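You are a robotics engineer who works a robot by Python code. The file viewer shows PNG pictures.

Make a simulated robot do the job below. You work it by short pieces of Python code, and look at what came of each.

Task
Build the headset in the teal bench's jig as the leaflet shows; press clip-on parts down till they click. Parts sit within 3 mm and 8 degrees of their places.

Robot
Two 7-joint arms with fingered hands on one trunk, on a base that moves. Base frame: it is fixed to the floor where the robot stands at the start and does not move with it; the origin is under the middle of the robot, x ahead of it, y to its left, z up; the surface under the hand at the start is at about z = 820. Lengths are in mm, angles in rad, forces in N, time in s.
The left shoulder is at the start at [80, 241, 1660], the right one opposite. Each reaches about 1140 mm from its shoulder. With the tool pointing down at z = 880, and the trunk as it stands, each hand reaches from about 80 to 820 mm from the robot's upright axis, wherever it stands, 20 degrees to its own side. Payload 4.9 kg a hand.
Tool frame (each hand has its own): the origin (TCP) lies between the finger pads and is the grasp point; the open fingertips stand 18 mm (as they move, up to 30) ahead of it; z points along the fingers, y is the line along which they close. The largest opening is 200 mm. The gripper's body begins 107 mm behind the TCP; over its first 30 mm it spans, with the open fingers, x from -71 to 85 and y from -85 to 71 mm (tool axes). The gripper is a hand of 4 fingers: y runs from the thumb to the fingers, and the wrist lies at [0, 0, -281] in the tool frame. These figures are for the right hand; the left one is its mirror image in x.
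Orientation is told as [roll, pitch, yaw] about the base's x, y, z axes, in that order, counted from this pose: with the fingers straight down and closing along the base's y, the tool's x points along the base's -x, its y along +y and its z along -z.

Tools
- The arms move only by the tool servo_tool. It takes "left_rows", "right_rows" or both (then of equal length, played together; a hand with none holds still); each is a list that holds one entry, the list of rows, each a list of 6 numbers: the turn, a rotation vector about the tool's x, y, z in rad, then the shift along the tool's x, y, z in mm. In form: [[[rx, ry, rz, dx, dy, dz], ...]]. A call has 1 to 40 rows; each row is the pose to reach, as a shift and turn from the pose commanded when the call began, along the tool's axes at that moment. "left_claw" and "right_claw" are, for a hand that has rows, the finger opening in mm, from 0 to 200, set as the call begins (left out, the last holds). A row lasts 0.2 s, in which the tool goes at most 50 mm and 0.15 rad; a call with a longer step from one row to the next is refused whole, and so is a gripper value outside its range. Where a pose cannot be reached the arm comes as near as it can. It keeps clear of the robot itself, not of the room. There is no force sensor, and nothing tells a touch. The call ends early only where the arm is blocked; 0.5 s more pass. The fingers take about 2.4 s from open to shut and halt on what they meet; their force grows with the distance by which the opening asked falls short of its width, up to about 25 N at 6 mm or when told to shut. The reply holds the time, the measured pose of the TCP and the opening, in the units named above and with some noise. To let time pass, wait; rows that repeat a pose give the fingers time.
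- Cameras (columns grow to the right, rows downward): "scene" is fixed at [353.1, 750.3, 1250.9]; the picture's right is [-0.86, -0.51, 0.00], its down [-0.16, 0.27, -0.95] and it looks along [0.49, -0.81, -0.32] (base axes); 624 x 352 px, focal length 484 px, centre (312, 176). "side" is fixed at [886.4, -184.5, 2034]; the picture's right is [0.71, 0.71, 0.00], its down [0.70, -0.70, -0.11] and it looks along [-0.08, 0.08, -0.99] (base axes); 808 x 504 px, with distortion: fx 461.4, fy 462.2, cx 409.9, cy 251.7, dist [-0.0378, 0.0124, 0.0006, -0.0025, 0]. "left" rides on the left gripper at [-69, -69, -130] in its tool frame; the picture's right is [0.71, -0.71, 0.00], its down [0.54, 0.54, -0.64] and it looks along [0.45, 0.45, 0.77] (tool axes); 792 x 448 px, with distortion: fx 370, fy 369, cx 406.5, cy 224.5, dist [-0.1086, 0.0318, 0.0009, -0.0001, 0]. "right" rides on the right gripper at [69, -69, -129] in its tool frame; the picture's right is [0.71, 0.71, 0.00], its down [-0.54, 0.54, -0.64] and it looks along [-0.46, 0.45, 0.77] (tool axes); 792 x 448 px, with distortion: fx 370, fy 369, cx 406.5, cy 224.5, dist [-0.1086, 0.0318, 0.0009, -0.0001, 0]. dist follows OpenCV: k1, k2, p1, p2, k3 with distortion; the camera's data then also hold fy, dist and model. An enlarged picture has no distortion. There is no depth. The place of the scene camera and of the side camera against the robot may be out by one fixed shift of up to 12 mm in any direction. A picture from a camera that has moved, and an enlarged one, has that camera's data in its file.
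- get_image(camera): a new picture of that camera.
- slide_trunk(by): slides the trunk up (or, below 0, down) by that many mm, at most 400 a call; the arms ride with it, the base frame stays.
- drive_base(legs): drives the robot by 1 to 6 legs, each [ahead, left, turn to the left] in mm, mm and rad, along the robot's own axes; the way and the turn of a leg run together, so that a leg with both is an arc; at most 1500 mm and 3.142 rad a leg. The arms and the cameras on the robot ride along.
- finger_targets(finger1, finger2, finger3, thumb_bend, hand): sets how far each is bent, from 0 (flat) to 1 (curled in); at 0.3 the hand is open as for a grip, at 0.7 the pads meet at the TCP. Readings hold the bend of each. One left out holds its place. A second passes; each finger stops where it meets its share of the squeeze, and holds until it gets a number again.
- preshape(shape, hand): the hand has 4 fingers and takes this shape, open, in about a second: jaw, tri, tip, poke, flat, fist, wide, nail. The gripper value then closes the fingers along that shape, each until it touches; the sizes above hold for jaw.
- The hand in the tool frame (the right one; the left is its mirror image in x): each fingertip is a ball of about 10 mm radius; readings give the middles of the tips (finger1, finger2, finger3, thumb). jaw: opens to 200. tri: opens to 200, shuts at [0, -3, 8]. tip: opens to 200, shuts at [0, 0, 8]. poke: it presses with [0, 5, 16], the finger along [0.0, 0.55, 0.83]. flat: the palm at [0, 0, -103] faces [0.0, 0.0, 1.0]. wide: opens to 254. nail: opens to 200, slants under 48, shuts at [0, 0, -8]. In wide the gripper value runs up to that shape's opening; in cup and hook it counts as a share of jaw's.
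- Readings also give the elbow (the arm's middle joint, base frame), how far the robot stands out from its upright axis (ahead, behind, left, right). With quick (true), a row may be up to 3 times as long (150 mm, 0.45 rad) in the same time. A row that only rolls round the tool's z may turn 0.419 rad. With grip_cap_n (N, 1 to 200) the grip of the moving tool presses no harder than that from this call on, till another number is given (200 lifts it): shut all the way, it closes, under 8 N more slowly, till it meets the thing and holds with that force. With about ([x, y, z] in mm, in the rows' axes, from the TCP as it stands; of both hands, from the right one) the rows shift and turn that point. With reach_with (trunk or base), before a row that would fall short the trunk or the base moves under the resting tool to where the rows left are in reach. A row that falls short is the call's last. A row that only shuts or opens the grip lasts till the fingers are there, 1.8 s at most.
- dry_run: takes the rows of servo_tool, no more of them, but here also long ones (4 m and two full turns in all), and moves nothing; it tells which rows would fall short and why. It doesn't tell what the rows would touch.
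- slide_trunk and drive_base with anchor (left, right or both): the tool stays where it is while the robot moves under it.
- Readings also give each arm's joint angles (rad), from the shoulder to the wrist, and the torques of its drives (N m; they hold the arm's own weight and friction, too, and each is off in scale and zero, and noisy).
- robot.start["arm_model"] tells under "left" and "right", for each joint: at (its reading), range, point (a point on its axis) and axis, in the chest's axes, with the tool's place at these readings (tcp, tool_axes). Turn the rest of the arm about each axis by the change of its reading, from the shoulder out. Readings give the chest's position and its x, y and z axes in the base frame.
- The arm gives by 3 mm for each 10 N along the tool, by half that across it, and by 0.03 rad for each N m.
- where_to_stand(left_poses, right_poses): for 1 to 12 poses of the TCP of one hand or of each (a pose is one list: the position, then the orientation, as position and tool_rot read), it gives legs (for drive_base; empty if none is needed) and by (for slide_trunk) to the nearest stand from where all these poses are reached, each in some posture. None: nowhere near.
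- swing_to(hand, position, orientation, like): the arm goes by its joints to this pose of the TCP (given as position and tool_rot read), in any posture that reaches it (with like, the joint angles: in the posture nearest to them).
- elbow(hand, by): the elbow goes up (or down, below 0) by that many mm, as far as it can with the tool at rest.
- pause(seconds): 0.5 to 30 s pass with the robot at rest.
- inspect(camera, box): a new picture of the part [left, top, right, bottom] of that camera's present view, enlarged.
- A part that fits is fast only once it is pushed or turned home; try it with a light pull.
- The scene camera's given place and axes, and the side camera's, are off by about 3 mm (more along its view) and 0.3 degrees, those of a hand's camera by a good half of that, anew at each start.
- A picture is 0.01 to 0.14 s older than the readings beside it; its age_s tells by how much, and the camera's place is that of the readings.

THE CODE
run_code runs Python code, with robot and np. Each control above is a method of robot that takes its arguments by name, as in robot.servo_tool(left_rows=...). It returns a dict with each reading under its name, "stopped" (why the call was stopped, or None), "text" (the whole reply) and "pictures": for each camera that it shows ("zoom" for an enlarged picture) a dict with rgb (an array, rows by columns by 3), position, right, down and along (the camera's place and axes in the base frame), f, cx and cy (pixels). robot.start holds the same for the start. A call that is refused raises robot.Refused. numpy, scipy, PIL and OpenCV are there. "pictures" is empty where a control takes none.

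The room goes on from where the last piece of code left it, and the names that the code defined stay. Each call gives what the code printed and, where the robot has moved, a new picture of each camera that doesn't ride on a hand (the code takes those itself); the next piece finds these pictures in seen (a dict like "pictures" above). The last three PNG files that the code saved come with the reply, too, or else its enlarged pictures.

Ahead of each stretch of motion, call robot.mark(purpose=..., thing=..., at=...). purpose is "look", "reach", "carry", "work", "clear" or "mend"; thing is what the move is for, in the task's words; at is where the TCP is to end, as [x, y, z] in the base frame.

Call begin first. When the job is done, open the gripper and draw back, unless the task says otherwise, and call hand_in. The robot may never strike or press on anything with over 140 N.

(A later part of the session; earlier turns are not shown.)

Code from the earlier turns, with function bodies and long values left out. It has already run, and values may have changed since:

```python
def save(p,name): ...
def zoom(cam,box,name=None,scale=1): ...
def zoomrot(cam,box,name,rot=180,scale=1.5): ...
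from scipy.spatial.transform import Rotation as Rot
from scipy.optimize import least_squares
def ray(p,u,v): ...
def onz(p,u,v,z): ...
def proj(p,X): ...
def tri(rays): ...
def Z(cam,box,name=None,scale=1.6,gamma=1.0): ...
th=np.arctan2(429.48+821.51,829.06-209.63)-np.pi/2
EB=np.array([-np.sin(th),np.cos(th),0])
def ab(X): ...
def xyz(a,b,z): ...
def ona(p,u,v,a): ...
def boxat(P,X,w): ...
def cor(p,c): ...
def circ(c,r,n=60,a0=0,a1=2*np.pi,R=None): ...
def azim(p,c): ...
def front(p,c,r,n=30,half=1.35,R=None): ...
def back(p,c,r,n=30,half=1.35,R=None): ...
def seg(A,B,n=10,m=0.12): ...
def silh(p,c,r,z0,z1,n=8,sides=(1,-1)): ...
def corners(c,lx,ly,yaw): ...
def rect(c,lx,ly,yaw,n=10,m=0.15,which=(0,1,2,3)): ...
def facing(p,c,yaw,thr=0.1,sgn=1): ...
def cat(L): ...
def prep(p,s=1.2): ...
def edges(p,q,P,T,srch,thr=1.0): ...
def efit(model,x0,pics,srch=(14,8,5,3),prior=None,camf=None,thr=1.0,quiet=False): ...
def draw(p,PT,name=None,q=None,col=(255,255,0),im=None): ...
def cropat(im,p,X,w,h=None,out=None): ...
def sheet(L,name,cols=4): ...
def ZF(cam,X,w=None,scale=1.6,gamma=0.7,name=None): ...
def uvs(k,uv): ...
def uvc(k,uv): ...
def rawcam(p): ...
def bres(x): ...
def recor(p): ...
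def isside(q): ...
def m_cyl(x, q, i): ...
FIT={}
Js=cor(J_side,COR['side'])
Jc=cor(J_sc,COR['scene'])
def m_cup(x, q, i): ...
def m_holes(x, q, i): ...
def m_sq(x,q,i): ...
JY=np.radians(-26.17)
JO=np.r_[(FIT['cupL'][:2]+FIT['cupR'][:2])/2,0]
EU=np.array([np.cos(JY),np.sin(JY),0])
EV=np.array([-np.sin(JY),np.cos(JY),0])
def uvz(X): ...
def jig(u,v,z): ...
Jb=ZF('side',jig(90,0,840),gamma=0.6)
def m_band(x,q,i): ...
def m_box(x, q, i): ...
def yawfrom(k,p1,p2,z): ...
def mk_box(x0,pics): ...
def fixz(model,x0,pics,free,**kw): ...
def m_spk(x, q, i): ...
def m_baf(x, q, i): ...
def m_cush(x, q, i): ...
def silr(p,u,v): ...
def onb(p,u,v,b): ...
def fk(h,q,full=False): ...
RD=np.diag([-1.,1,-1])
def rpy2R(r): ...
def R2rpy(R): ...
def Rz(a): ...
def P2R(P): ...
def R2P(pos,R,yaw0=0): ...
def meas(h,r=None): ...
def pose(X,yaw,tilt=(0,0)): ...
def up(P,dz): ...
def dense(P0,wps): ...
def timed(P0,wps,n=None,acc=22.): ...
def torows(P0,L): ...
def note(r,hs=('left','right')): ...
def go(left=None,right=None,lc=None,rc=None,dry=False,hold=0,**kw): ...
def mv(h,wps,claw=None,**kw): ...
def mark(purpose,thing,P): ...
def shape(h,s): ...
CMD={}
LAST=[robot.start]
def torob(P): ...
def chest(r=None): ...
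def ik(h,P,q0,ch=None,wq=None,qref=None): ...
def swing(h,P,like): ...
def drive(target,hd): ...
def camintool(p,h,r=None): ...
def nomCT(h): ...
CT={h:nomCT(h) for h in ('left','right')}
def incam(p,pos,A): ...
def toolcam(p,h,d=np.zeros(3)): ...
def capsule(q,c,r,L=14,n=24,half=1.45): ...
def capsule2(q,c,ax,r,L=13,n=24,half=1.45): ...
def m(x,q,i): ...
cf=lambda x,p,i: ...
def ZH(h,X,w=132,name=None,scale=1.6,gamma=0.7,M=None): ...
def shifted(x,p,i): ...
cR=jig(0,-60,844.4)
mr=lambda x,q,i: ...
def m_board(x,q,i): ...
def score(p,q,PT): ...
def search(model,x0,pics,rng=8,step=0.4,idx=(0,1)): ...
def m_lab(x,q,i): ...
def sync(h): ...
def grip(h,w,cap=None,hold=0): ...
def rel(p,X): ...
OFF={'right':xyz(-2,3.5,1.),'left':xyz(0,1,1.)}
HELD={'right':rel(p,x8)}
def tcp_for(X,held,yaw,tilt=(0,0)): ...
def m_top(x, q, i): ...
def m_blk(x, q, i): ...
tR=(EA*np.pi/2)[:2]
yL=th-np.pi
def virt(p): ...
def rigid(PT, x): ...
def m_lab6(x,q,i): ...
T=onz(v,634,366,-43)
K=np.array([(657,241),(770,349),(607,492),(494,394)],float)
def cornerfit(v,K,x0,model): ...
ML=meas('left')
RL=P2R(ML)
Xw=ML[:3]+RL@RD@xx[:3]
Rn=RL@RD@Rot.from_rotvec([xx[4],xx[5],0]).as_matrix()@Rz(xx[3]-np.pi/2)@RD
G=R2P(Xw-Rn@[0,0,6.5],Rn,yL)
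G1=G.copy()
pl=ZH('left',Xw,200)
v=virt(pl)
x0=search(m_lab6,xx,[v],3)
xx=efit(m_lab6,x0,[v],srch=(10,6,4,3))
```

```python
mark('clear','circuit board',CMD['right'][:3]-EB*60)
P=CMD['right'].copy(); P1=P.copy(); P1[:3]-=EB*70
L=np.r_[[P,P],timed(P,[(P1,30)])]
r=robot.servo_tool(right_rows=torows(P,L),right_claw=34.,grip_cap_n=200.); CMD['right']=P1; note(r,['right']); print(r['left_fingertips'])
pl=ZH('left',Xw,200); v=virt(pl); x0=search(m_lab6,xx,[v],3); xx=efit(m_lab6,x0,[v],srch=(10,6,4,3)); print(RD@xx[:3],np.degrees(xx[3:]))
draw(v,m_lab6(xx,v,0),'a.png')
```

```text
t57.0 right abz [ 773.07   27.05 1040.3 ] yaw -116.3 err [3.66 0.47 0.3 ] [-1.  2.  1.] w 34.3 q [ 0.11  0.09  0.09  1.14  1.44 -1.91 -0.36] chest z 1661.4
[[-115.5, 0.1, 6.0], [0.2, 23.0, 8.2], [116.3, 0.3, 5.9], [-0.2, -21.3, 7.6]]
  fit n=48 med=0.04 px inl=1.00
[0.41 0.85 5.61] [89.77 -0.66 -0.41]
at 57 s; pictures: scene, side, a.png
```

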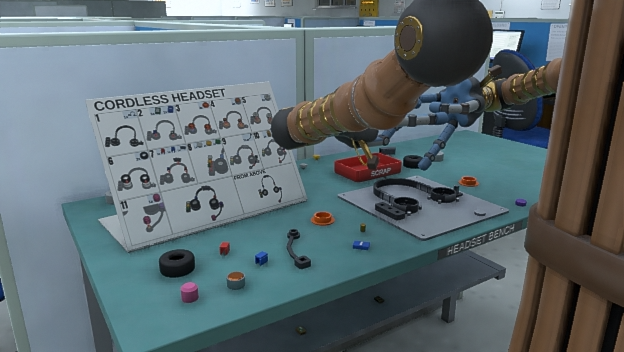

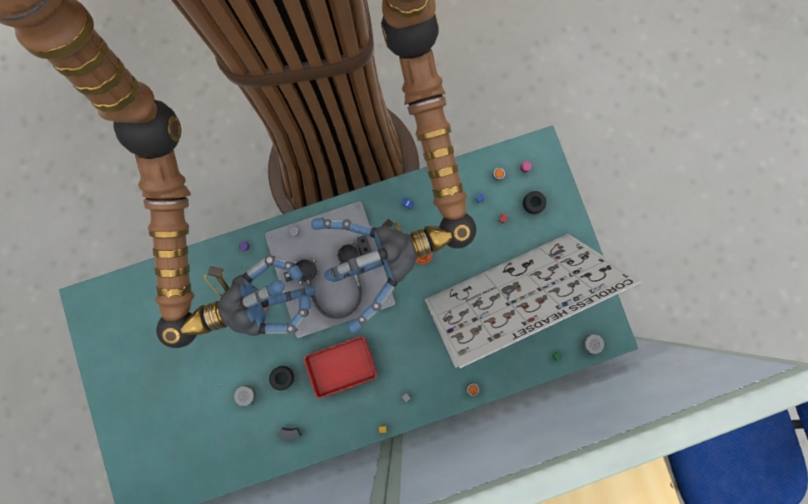

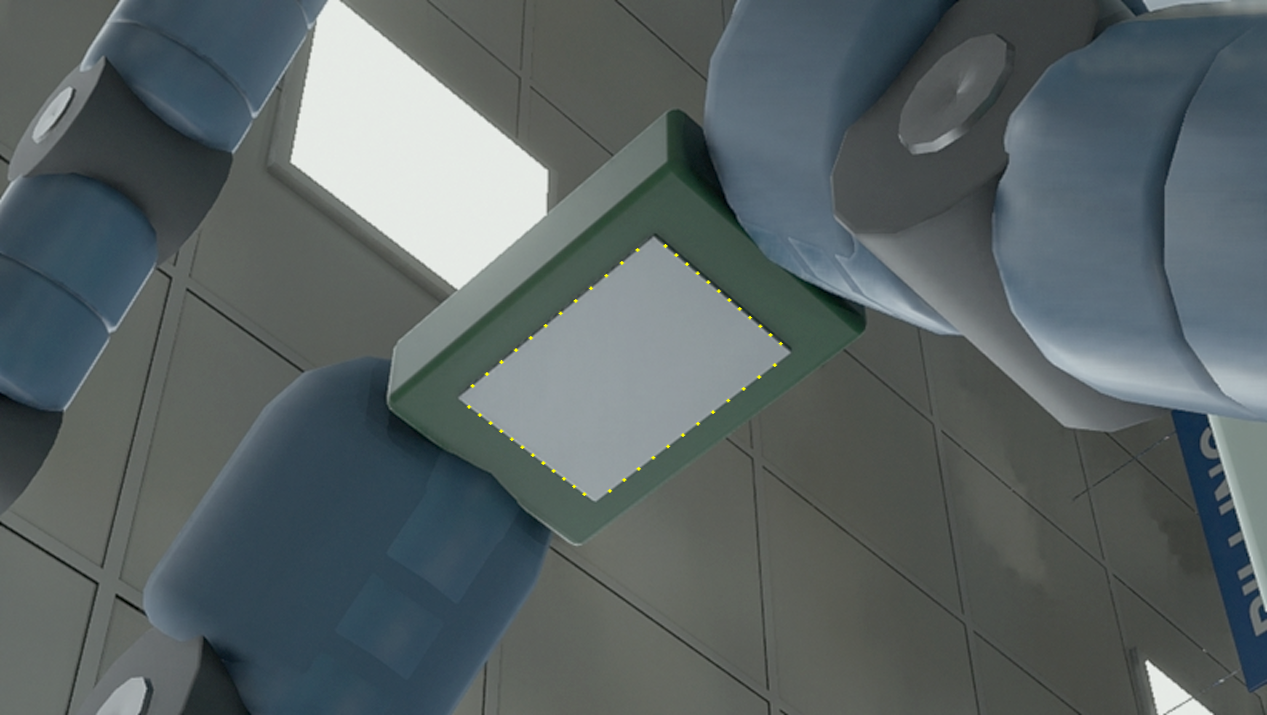

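```python
HELD['left']=RD@xx[:3]
T=tcp_for(cR+OFF['left'],HELD['left'],JY-np.pi/2); T[2]=880
Q=CMD['left']; P=CMD['right']
WR=pose(xyz(790,-330,940),th-np.pi/4)
wl=[(pose(xyz(745,70,1000),Q[5]+0.6,-tR*0.35),35,50),(up(T,45),30,30),(T,15)]
wr=[(pose(xyz(785,-170,1010),P[5]+0.3,tR*0.4),45,60),(WR,45)]
go(left=wl,right=wr,dry=True)
mark('carry','circuit board',T)
r=go(left=wl,right=wr,stretch=False); print(r['left_fingertips'])
pl=ZH('left',cR+[0,0,12],260,'a.png'); s=ZF('scene',cR+[0,0,10],name='b.png',scale=2)
```

```text
27 rows; every row is in reach
left fingertips at the last pose, as now bent (base frame): [[584.0, -422.0, 873.0], [656.0, -328.0, 871.0], [687.0, -214.0, 873.0], [617.0, -309.0, 871.0]]
right fingertips at the last pose, as now bent (base frame): [[517.0, -509.0, 951.0], [588.0, -636.0, 949.0], [609.0, -783.0, 954.0], [538.0, -653.0, 949.0]]
t63.5 left abz [710.35  -2.45 878.5 ] yaw -116.5 err [-0.91  1.1  -1.5 ] [-1.  0. -5.] w 24.7 q [-0.46  0.06 -0.31  1.48  0.02 -1.53  0.93] chest z 1659.6
t63.5 right abz [ 790.75 -328.2   940.4 ] yaw -71.4 err [1.47 1.28 0.4 ] [ 2.  3. -2.] w 34.3 q [ 0.3   0.11  0.01  1.57 -0.   -1.68 -1.26] chest z 1659.6
[[-115.5, 0.1, 6.0], [0.2, 23.0, 8.2], [116.3, 0.3, 5.9], [0.0, -22.3, 7.7]]
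at 64 s; pictures: scene, side, a.png, b.png
```

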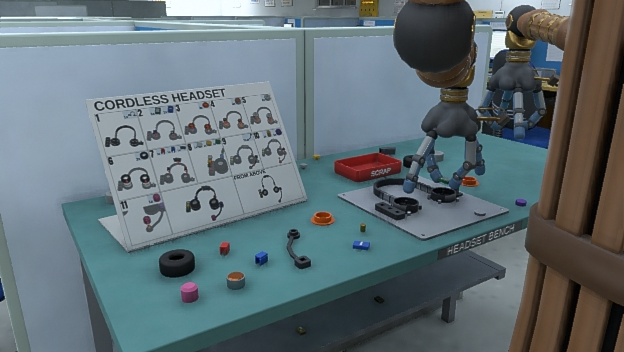

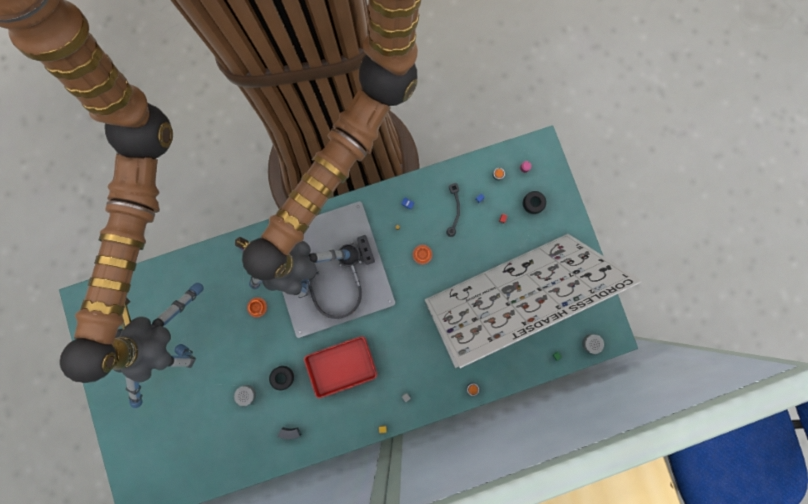

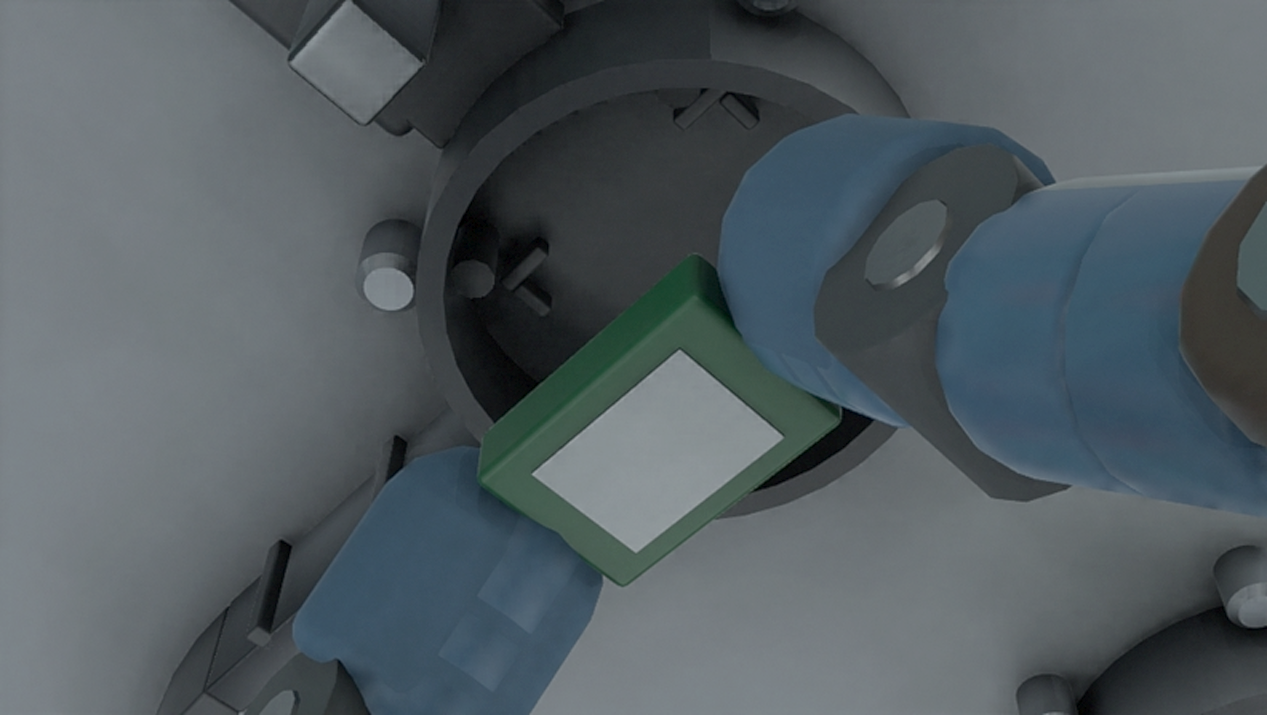

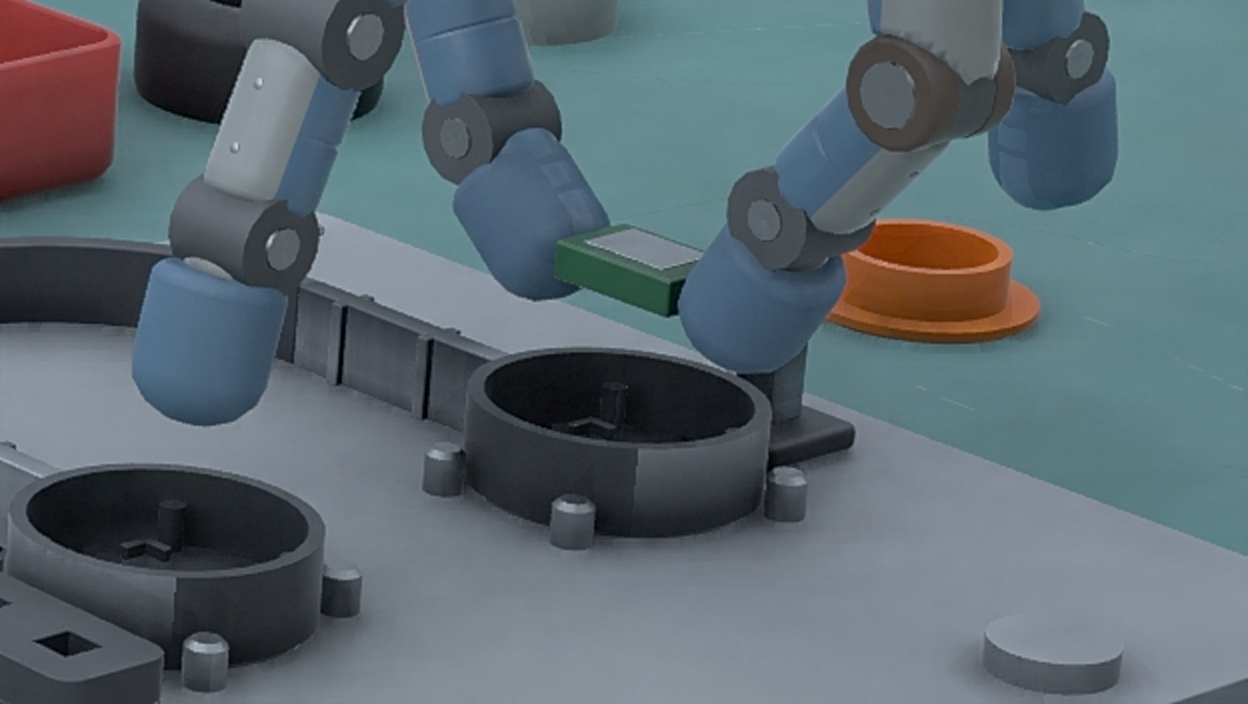

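```python
print(uvz(FIT['post'][:3]),uvz(FIT['holes'][:3]))
def m_cupj(x,q,i): return cat([circ(x[:3],28.92,70),circ(x[:3],25.88,70)])
def locate(model,x0,p,rng=4,free=None,srch=(10,6,4,3),prior=None,step=0.4):
    x=search(model,x0,[p],rng,step)
    if free is None: return efit(model,x,[p],srch=srch,prior=prior)
    return fixz(model,x,[p],free,srch=srch)
pl=ZH('left',cR+[0,0,12],260,gamma=0.55)
c=locate(m_cupj,cR+OFF['left'],pl); print('cup',ab(c),'off',ab(c-cR))
M=pl['M']; b0=M[:3]+P2R(M)@HELD['left']
b=locate(m_lab6,[*b0,JY,0,0],pl,2); print('board',ab(b[:3]),np.degrees(b[3:]-[JY,0,0]),'rel',rel(pl,b),'board-cup',ab(b[:3]-c))
pq=efit(m_sq,[*(c-EV*44+[0,0,5.6]),JY,9.04],[pl],srch=(8,5,3),prior=lambda x:[(x[4]-9.04)*100]); print('post-cup',ab(pq[:3]-c),np.degrees(pq[3]))
draw(pl,cat([m_cupj(c,pl,0),m_lab6(b,pl,0),m_sq(pq,pl,0)]),'a.png')
cs=locate(m_cupj,cR,s,2,free=(0,1)); print('scene cup',ab(cs))
```

```text
[   0.02 -103.83  849.98] [  0.06 105.74 838.47]
  fit n=97 med=0.37 px inl=0.88
cup [710.43   1.38 843.72] off [-2.07  5.   -0.68]
  fit n=48 med=0.05 px inl=1.00
board [710.8   -2.24 872.71] [-0.2  -0.19  0.47] rel [0.21 0.45 5.79] board-cup [ 0.37 -3.63 28.99]
  fit n=32 med=0.39 px inl=1.00
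post-cup [  0.42 -43.82   4.86] -26.380007718726265
  fit n=139 med=0.67 px inl=0.96
scene cup [711.85  -3.6  844.4 ]
at 64 s; pictures: a.png
```

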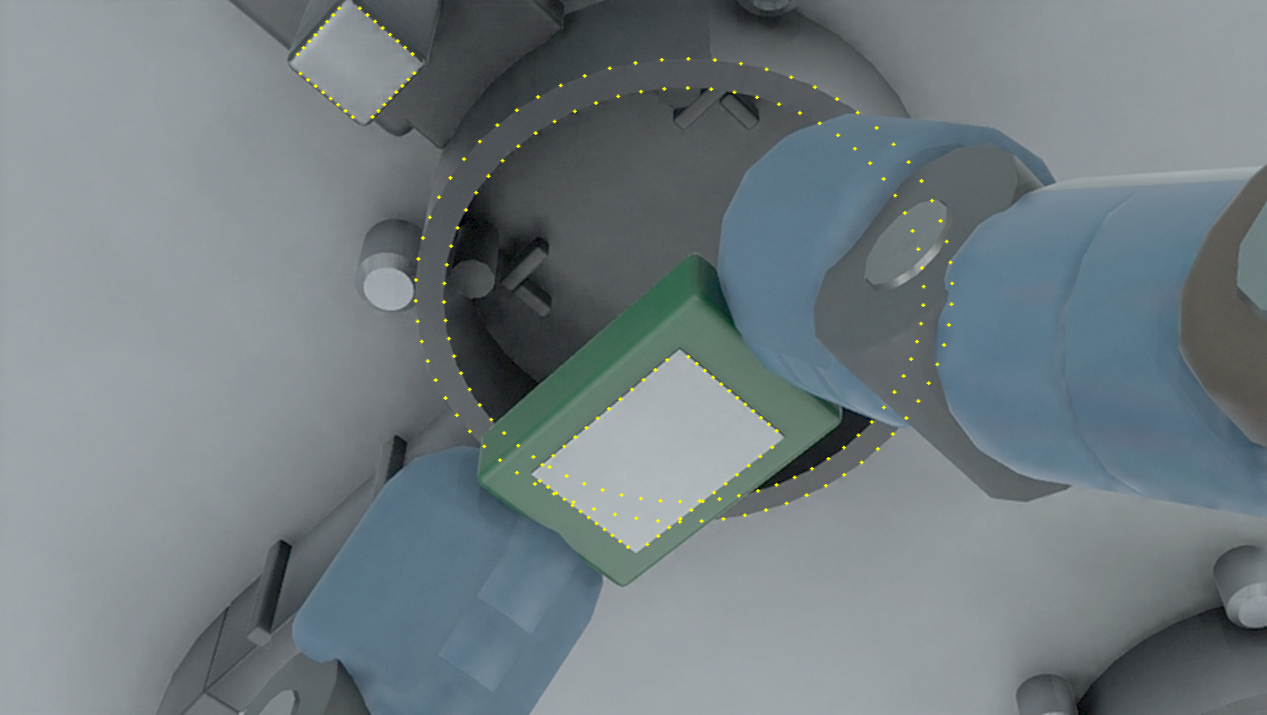

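```python
OFF['left']=c-cR
sync('left')
G=CMD['left'].copy(); G[:3]+=c+[0,0,12.4]-b[:3]; G[5]+=JY-b[3]
mark('carry','circuit board',G)
r=mv('left',[(up(G,7),8,3),(G,4)])
pl=ZH('left',cR+[0,0,6],260,gamma=0.55)
c=locate(m_cupj,c,pl,3); M=pl['M']
b=locate(m_lab6,[*(M[:3]+P2R(M)@HELD['left']),JY,0,0],pl,2); print(np.degrees(b[3:]-[JY,0,0]),'rel',rel(pl,b),'board-cup',ab(b[:3]-c),ab(c))
draw(pl,cat([m_cupj(c,pl,0),m_lab6(b,pl,0)]),'a.png')
s=ZF('scene',cR+[0,0,10],scale=2); cs=locate(m_cupj,cR,s,2,free=(0,1))
bs=locate(m_lab6,[*(cs+b[:3]-c),*b[3:]],s,1.5,free=(0,1),srch=(4,3)); print('scene',ab(bs[:3]-cs)); draw(s,cat([m_cupj(cs,s,0),m_lab6(bs,s,0)]),'b.png')
```

```text
t64.4 left abz [711.39  -0.26 862.5 ] yaw -115.9 err [ 0.63 -1.92  0.59] [0. 0. 7.] w 24.7 q [-0.46  0.06 -0.31  1.44  0.02 -1.5   0.94] chest z 1659.6
  fit n=99 med=0.39 px inl=0.91
  fit n=48 med=0.04 px inl=1.00
[ 0.34 -0.14  0.45] rel [0.26 0.6  5.88] board-cup [ 0.25  0.54 13.09] [711.73  -0.53 843.53]
  fit n=90 med=0.43 px inl=0.78
  fit n=48 med=0.12 px inl=1.00
scene [ 1.6  -1.73 13.09]
at 64 s; pictures: scene, side, a.png, b.png
```

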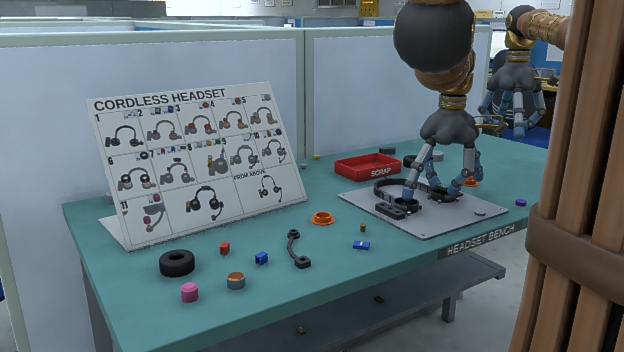

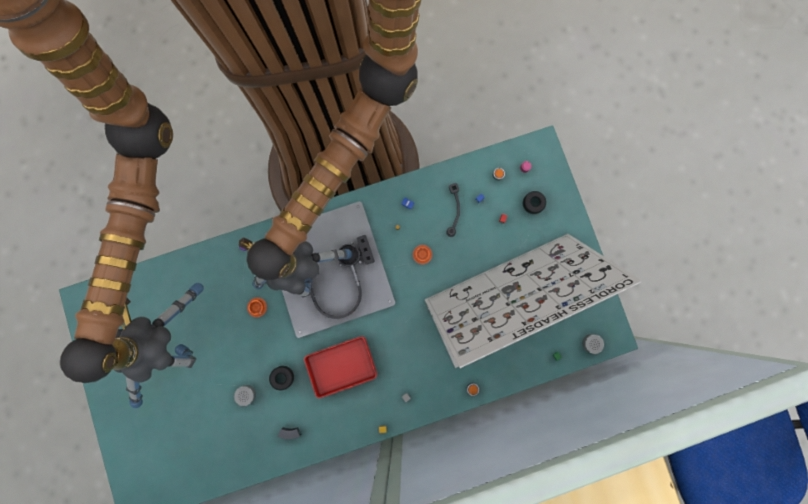

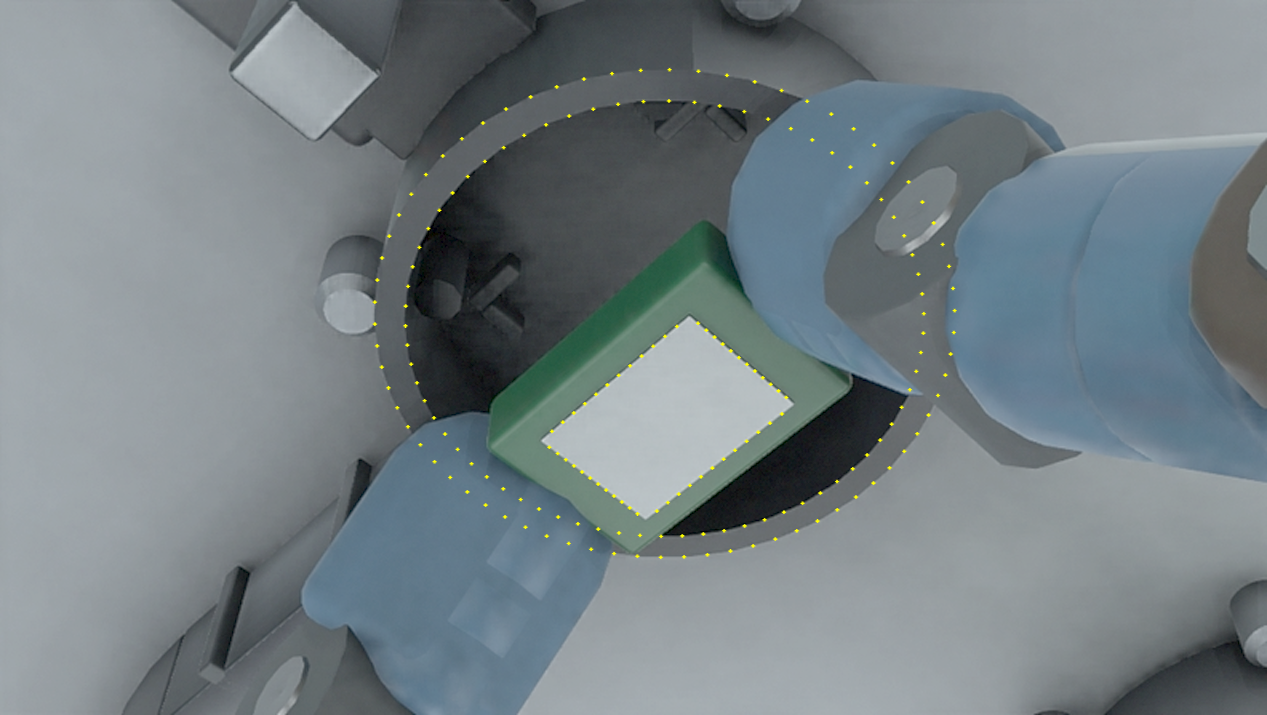

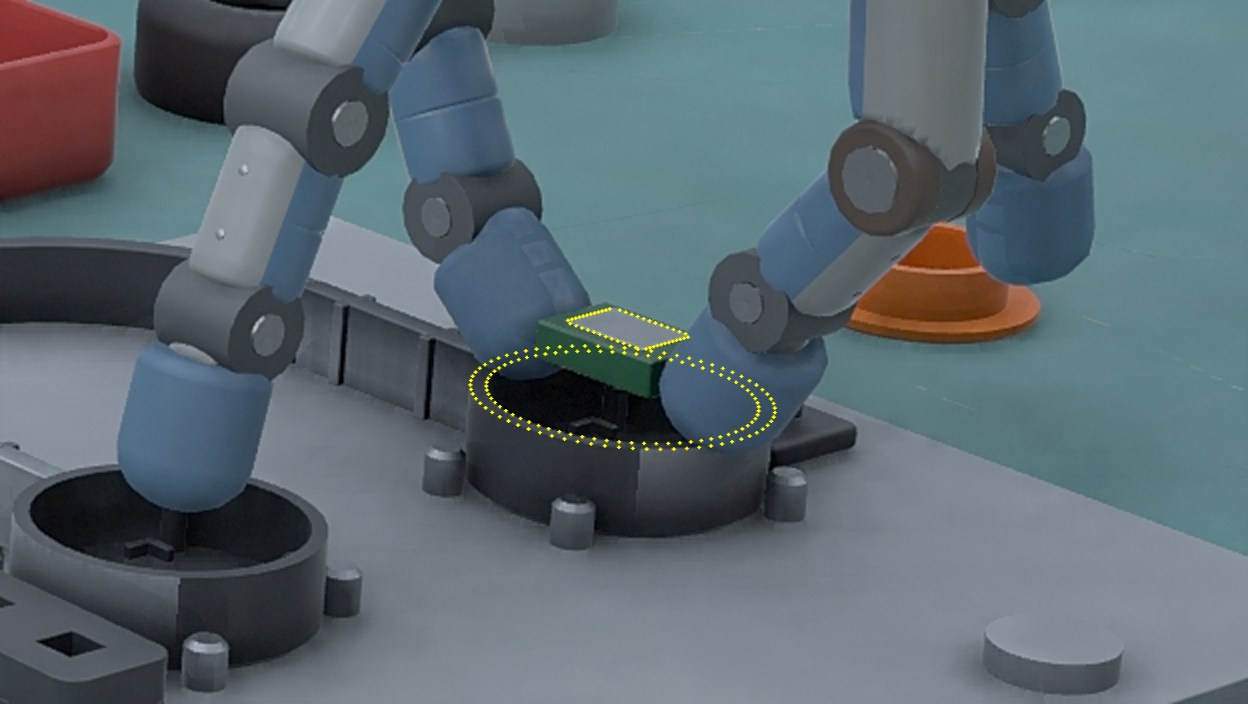

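```python
mark('clear','circuit board',CMD['left'])
r=grip('left',38)
pl=ZH('left',cR+[0,0,-5],220,gamma=0.55); c=locate(m_cupj,c,pl,3)
b=locate(m_lab6,[*(c-[0,0,8]),JY,0,0],pl,4); print(np.degrees(b[3:]-[JY,0,0]),'board-cup',ab(b[:3]-c))
draw(pl,cat([m_cupj(c,pl,0),m_lab6(b,pl,0)]),'a.png')
```

```text
t65.9 left abz [709.33   0.06 862.1 ] yaw -116.0 err [-1.07 -0.72  0.19] [0. 0. 5.] w 42.0 q [-0.46  0.06 -0.31  1.44  0.02 -1.49  0.94] chest z 1659.6
[[-139.1, 0.1, -6.9], [-0.4, 24.6, 5.1], [141.1, 0.1, -8.8], [0.2, -25.5, 6.4]]
  fit n=96 med=0.43 px inl=0.97
  fit n=48 med=0.07 px inl=1.00
[ 0.24 -0.11  0.23] board-cup [-0.08  0.02 -7.76]
at 66 s; pictures: scene, side, a.png
```

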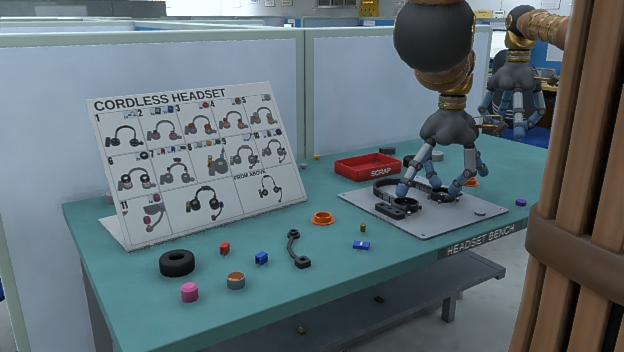

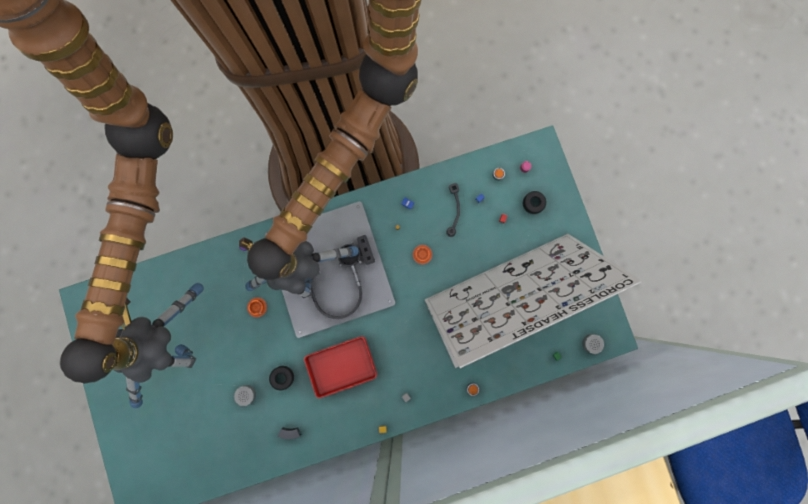

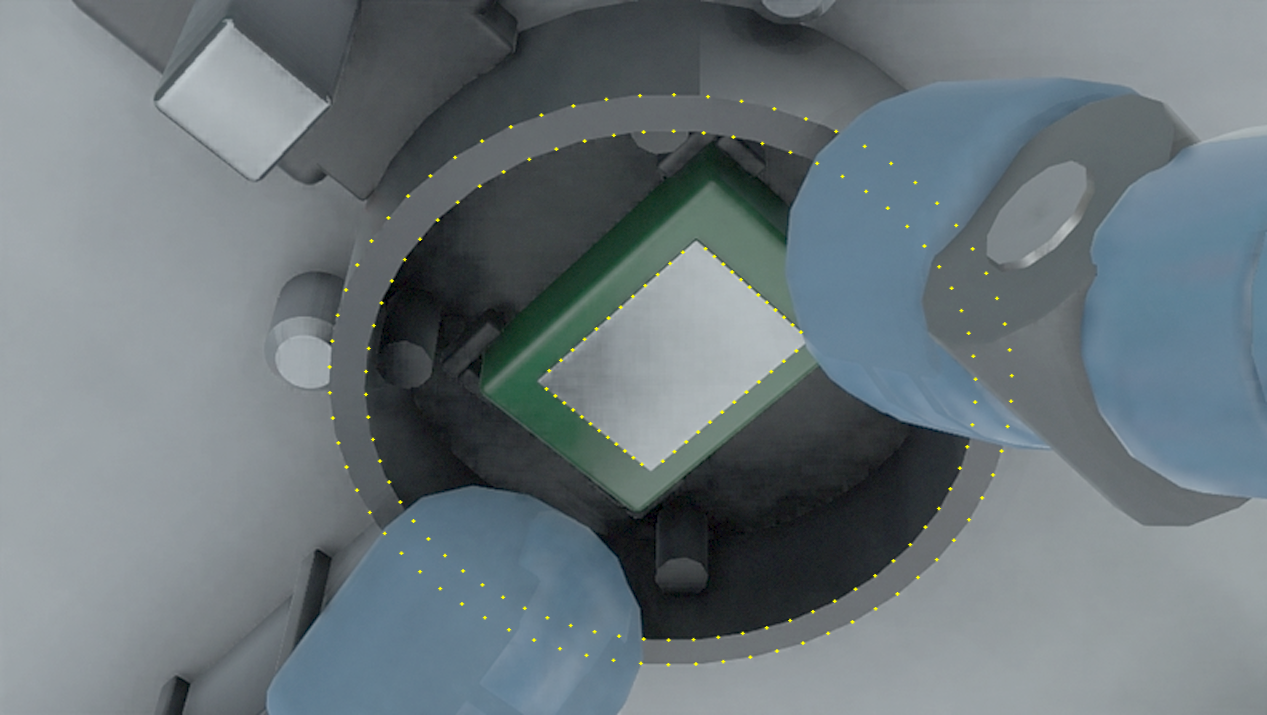

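```python
P=CMD['left'].copy(); G=up(P,-15)
mark('work','circuit board',G)
L=np.r_[[P,P],timed(P,[(up(P,-7),6),(G,3)]),[G]]
tq0=np.array(LAST[0]['left_joint torques'])
r=robot.servo_tool(left_rows=torows(P,L),left_claw=2.,grip_cap_n=200.); CMD['left']=G; note(r,['left']); print(r['left_fingertips'],np.array(r['left_joint torques'])-tq0)
pl=ZH('left',cR+[0,0,-5],220,gamma=0.55); c2=locate(m_cupj,c,pl,3); print('tcp-cup',ab(pl['M'][:3]-c2))
draw(pl,m_cupj(c2,pl,0),'a.png')
```

```text
t72.5 left abz [705.93   0.61 858.2 ] yaw -116.2 err [-3.87  1.28 11.29] [14. 26.  2.] w 15.1 q [-0.46  0.07 -0.31  1.41  0.04 -1.5   0.93] chest z 1661.2
[[-116.2, -0.1, 6.2], [0.0, -8.4, -3.4], [115.8, -0.4, 5.6], [0.3, -20.2, 5.3]] [ 4.96 -0.69  3.81 -7.38 -3.64  4.54  0.03]
  fit n=97 med=0.49 px inl=0.86
tcp-cup [-7.98  0.06 14.5 ]
at 73 s; pictures: scene, side, a.png
```

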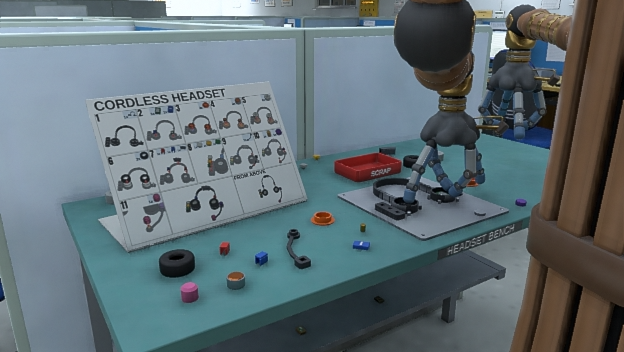

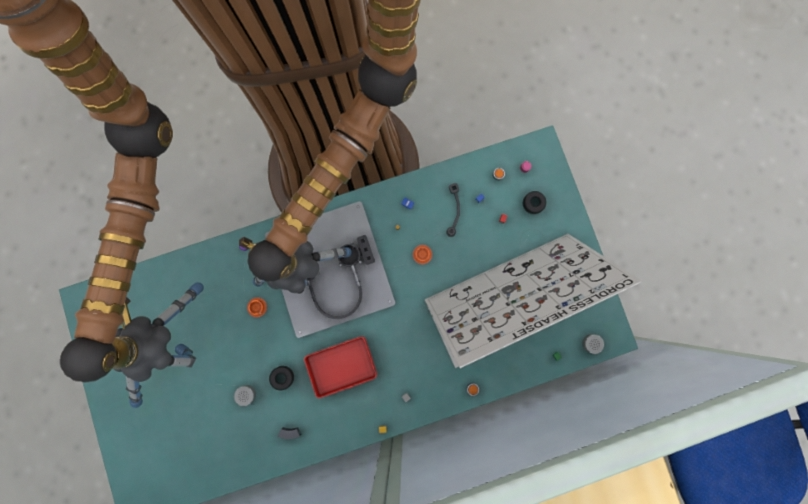

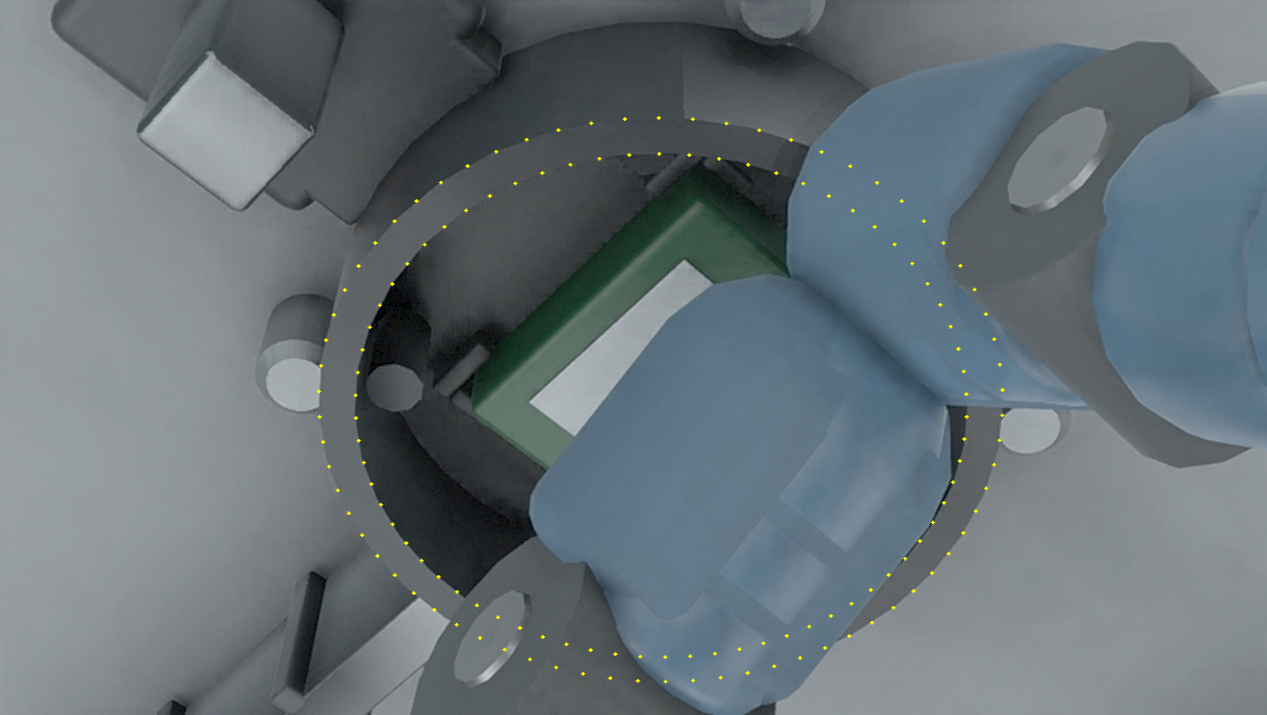

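```python
mark('mend','circuit board',up(P,6))
r=mv('left',[(up(P,6),8)],12); print(r['left_fingertips'])
pl=ZH('left',cR+[0,0,0],220,gamma=0.55); c2=locate(m_cupj,c,pl,3); print('tcp-cup',ab(pl['M'][:3]-c2))
draw(pl,m_cupj(c2,pl,0),'a.png'); s=ZF('scene',cR+[0,0,10],scale=2,name='b.png'); print(ab(locate(m_cupj,cR,s,2,free=(0,1))))
```

```text
t75.0 left abz [707.14   0.43 866.3 ] yaw -116.1 err [-2.87  0.58 -1.61] [6. 5. 4.] w 9.2 q [-0.46  0.06 -0.31  1.46  0.02 -1.51  0.94] chest z 1660.4
[[-144.8, -0.1, -13.2], [0.2, 15.5, 7.6], [146.0, 0.9, -12.5], [0.0, -18.6, 11.0]]
  fit n=94 med=0.53 px inl=0.89
tcp-cup [-5.74 -0.15 22.36]
  fit n=101 med=0.86 px inl=0.71
[715.7   -6.11 844.4 ]
at 75 s; pictures: scene, side, a.png, b.png
```

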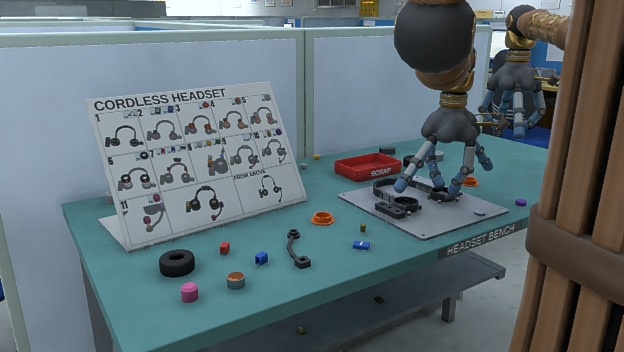

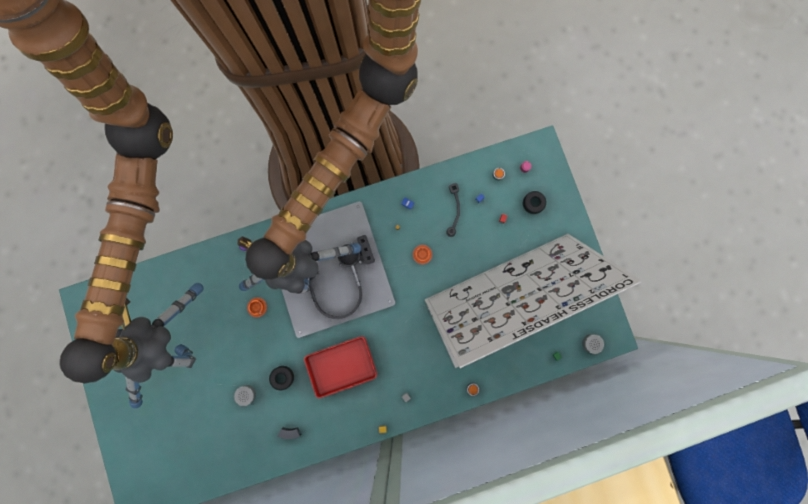

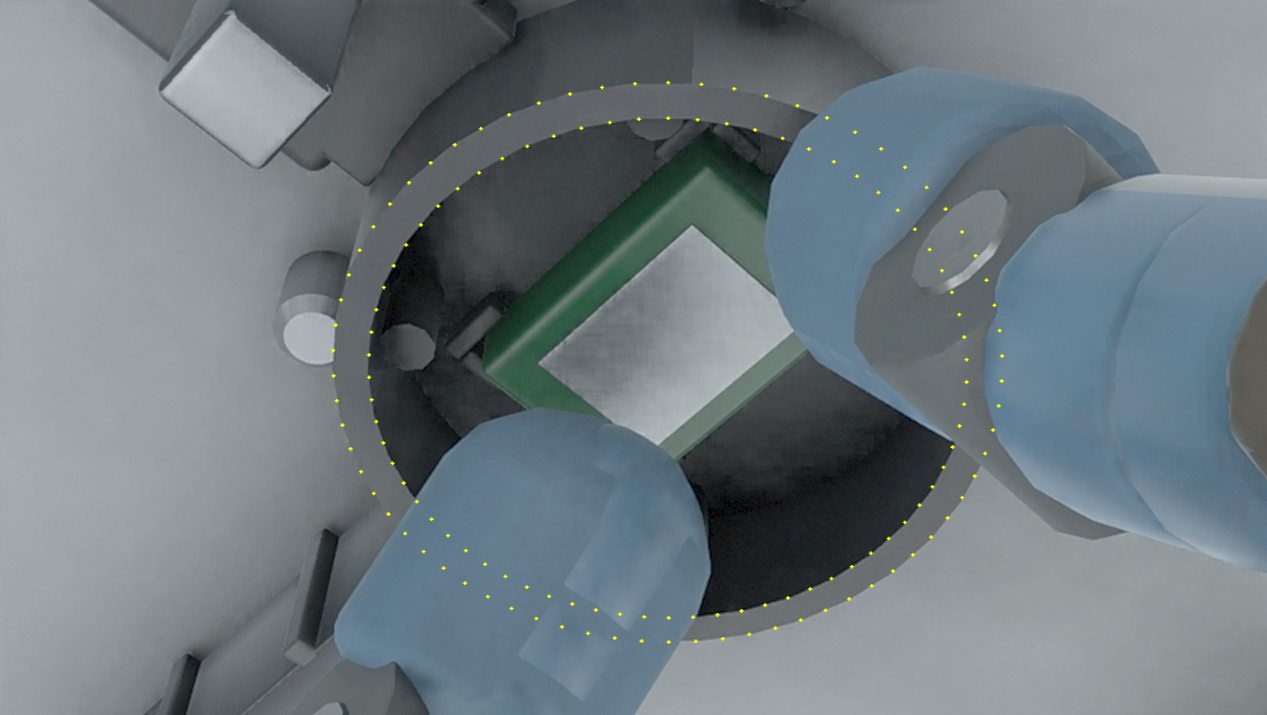

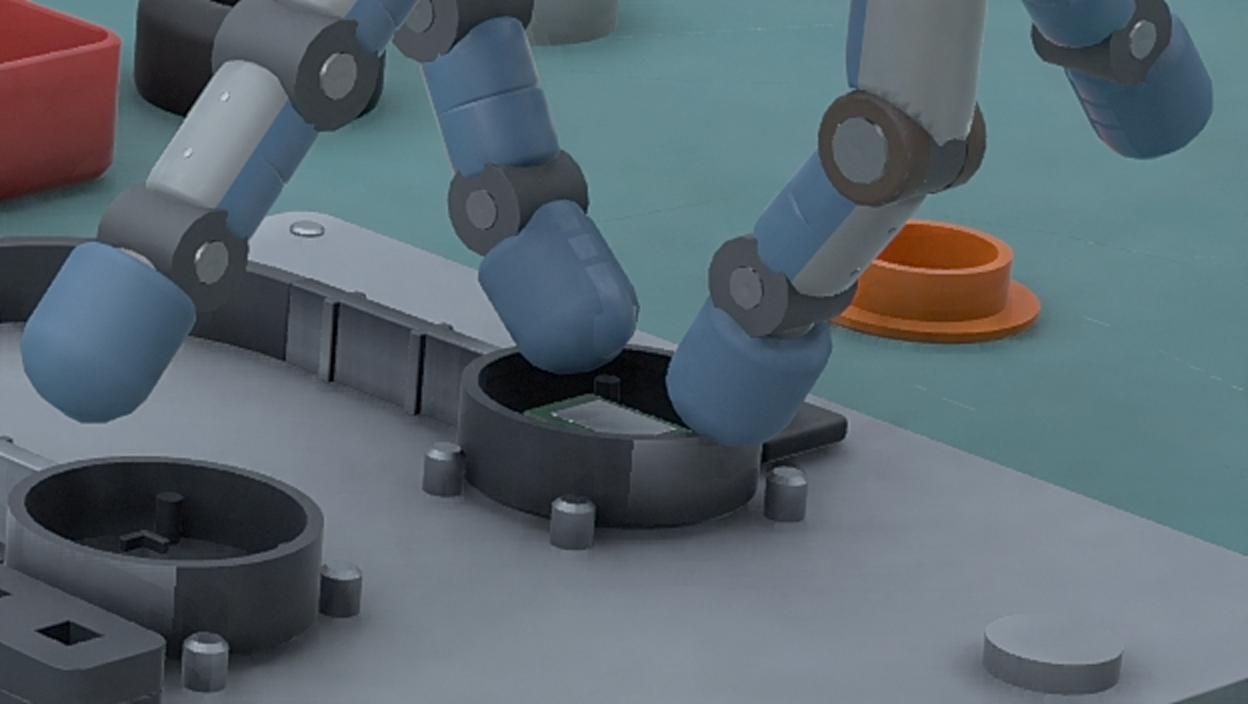

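```python
def frame_local(q):
    L=[circ([0,s*60,0],r,50) for s in (1,-1) for r in (28.92,25.88)]
    L+=[circ([85,0,0],r,50,-1.45,1.45) for r in (62.5,57.5)]
    L+=[rect([24*k,106,-6],9.05,9.05,0,6) for k in (-1,0,1)]
    return cat(L)
def m_frame(x,q,i): return rigid(frame_local(q),x)
F0=np.array([*JO[:2],844.4,JY,0,0])
f_ref=efit(m_frame,F0,[Js,Jb,Jc],srch=(5,4,3)); print('start',ab(f_ref[:3]),np.degrees(f_ref[3:]))
def framepose(x0,name='a.png',pri=None):
    ps=[ZF('side',jig(35,25,840),gamma=0.6),ZF('scene',jig(-5,10,838),scale=2.2,gamma=0.6)]
    x=efit(m_frame,x0,ps,srch=(14,10,7,5,3),prior=pri); print('frame',ab(x[:3]),np.degrees(x[3:]),'shift uvz',uvz(x[:3])-uvz(f_ref[:3]),np.degrees(x[3:]-f_ref[3:]))
    sheet([draw(p,m_frame(x,p,0)) for p in ps],name,1); return x
f1=framepose(f_ref)
```

```text
fit n=832 med=0.49 px inl=0.88
start [712.4   55.77 844.14] [-26.19   0.03  -0.07]
  fit n=579 med=0.64 px inl=0.74
frame [713.15  55.77 845.51] [-25.72   0.76   0.9 ] shift uvz [ 0.75 -0.    1.37] [0.47 0.73 0.97]
at 75 s; pictures: a.png
```

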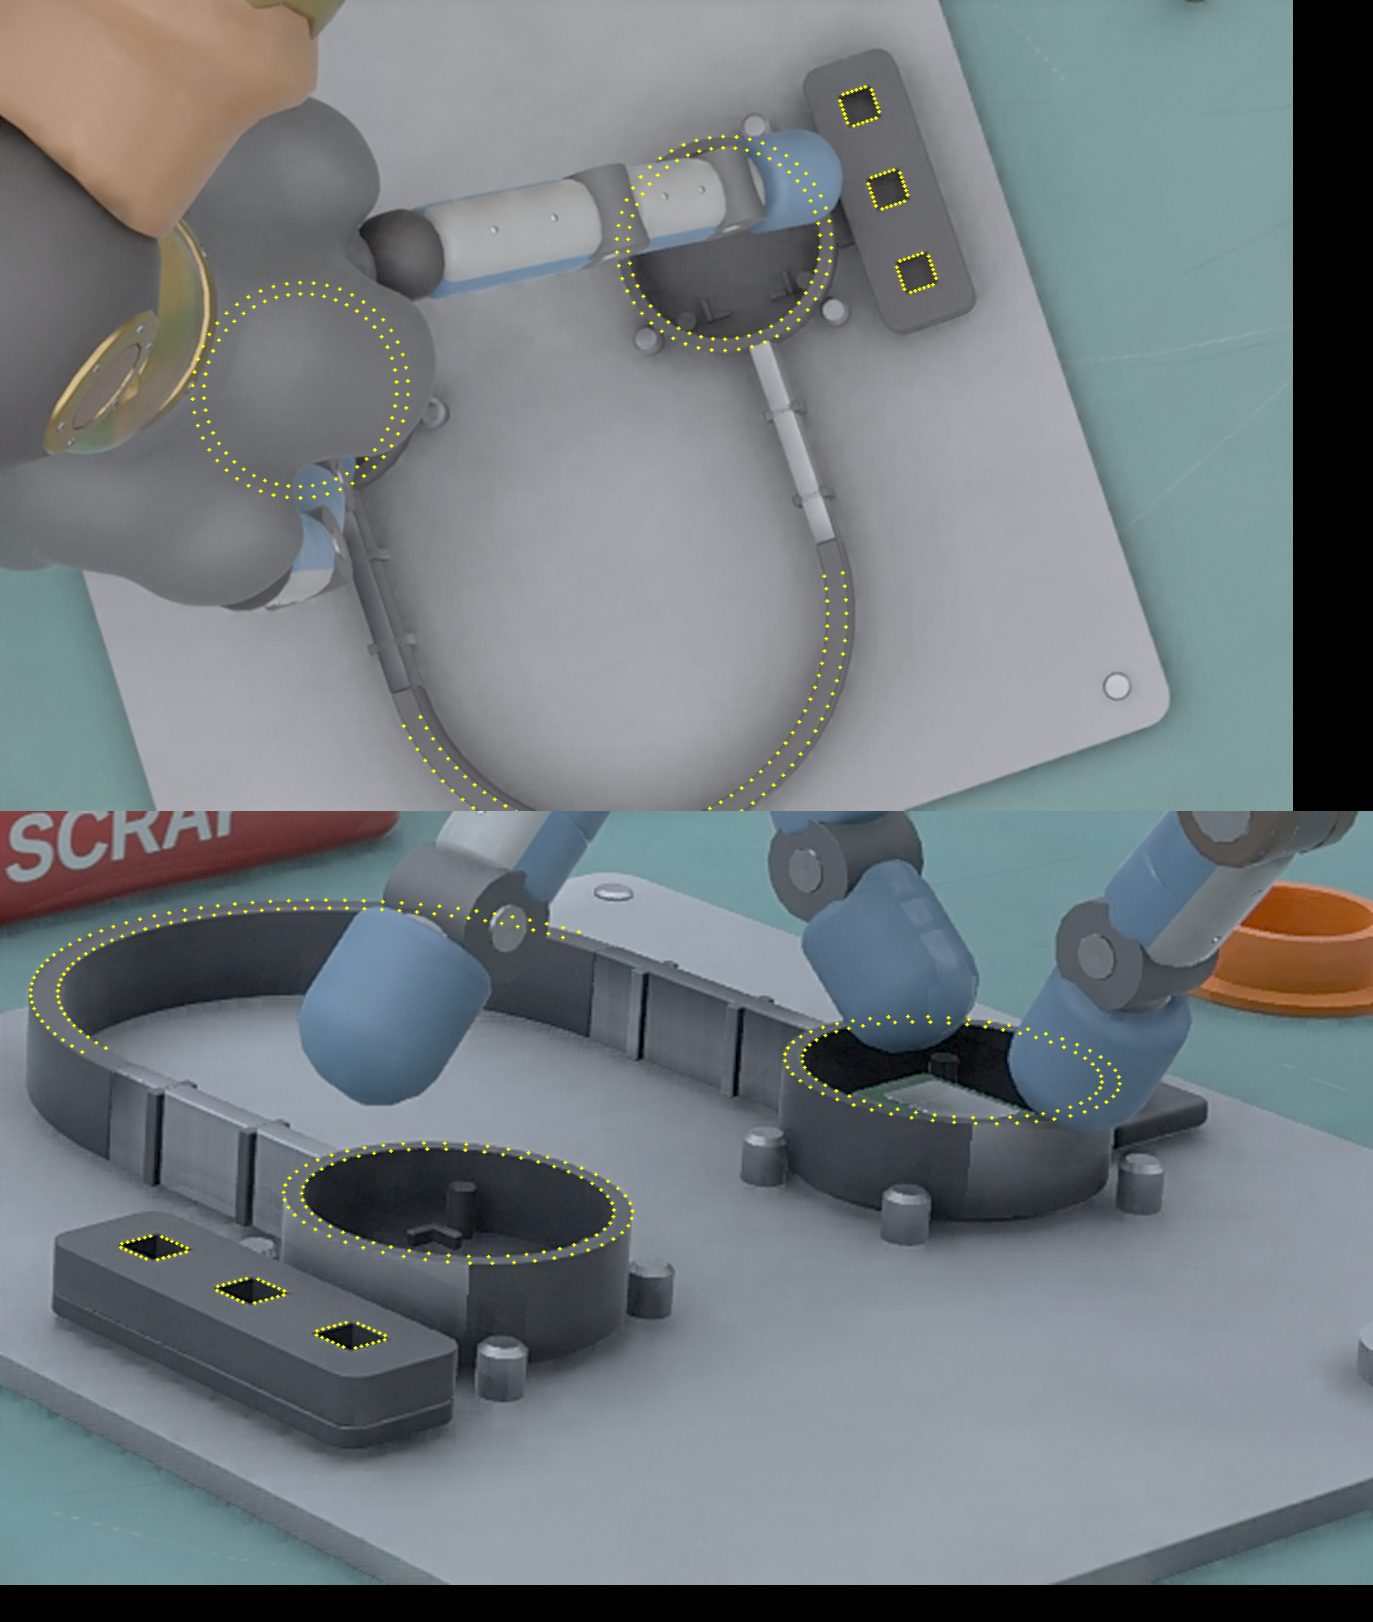

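```python
G=CMD['left'].copy(); G[:3]+=EU*2+[0,0,5]
r=mv('left',[(G,4)],3,hold=2); print(r['left_fingertips'])
pl=ZH('left',cR+[0,0,0],220,gamma=0.55); c2=locate(m_cupj,c,pl,3); print('tcp-cup',ab(pl['M'][:3]-c2))
draw(pl,m_cupj(c2,pl,0),'b.png'); f1=framepose(f_ref)
```

```text
t76.3 left abz [711.43  -0.13 874.4 ] yaw -116.0 err [-1.07 -0.94  1.49] [-0.  2.  6.] w 1.4 q [-0.46  0.06 -0.31  1.47  0.02 -1.52  0.94] chest z 1661.2
[[-134.0, 0.1, -4.5], [-0.1, 5.2, 5.9], [128.3, -0.4, -0.6], [0.7, -7.7, 6.1]]
  fit n=84 med=0.33 px inl=0.98
tcp-cup [-0.25 -1.1  29.78]
  fit n=601 med=0.57 px inl=0.79
frame [712.95  55.91 844.07] [-25.71   0.31   0.49] shift uvz [ 0.55  0.13 -0.07] [0.48 0.28 0.56]
at 76 s; pictures: scene, side, b.png, a.png
```

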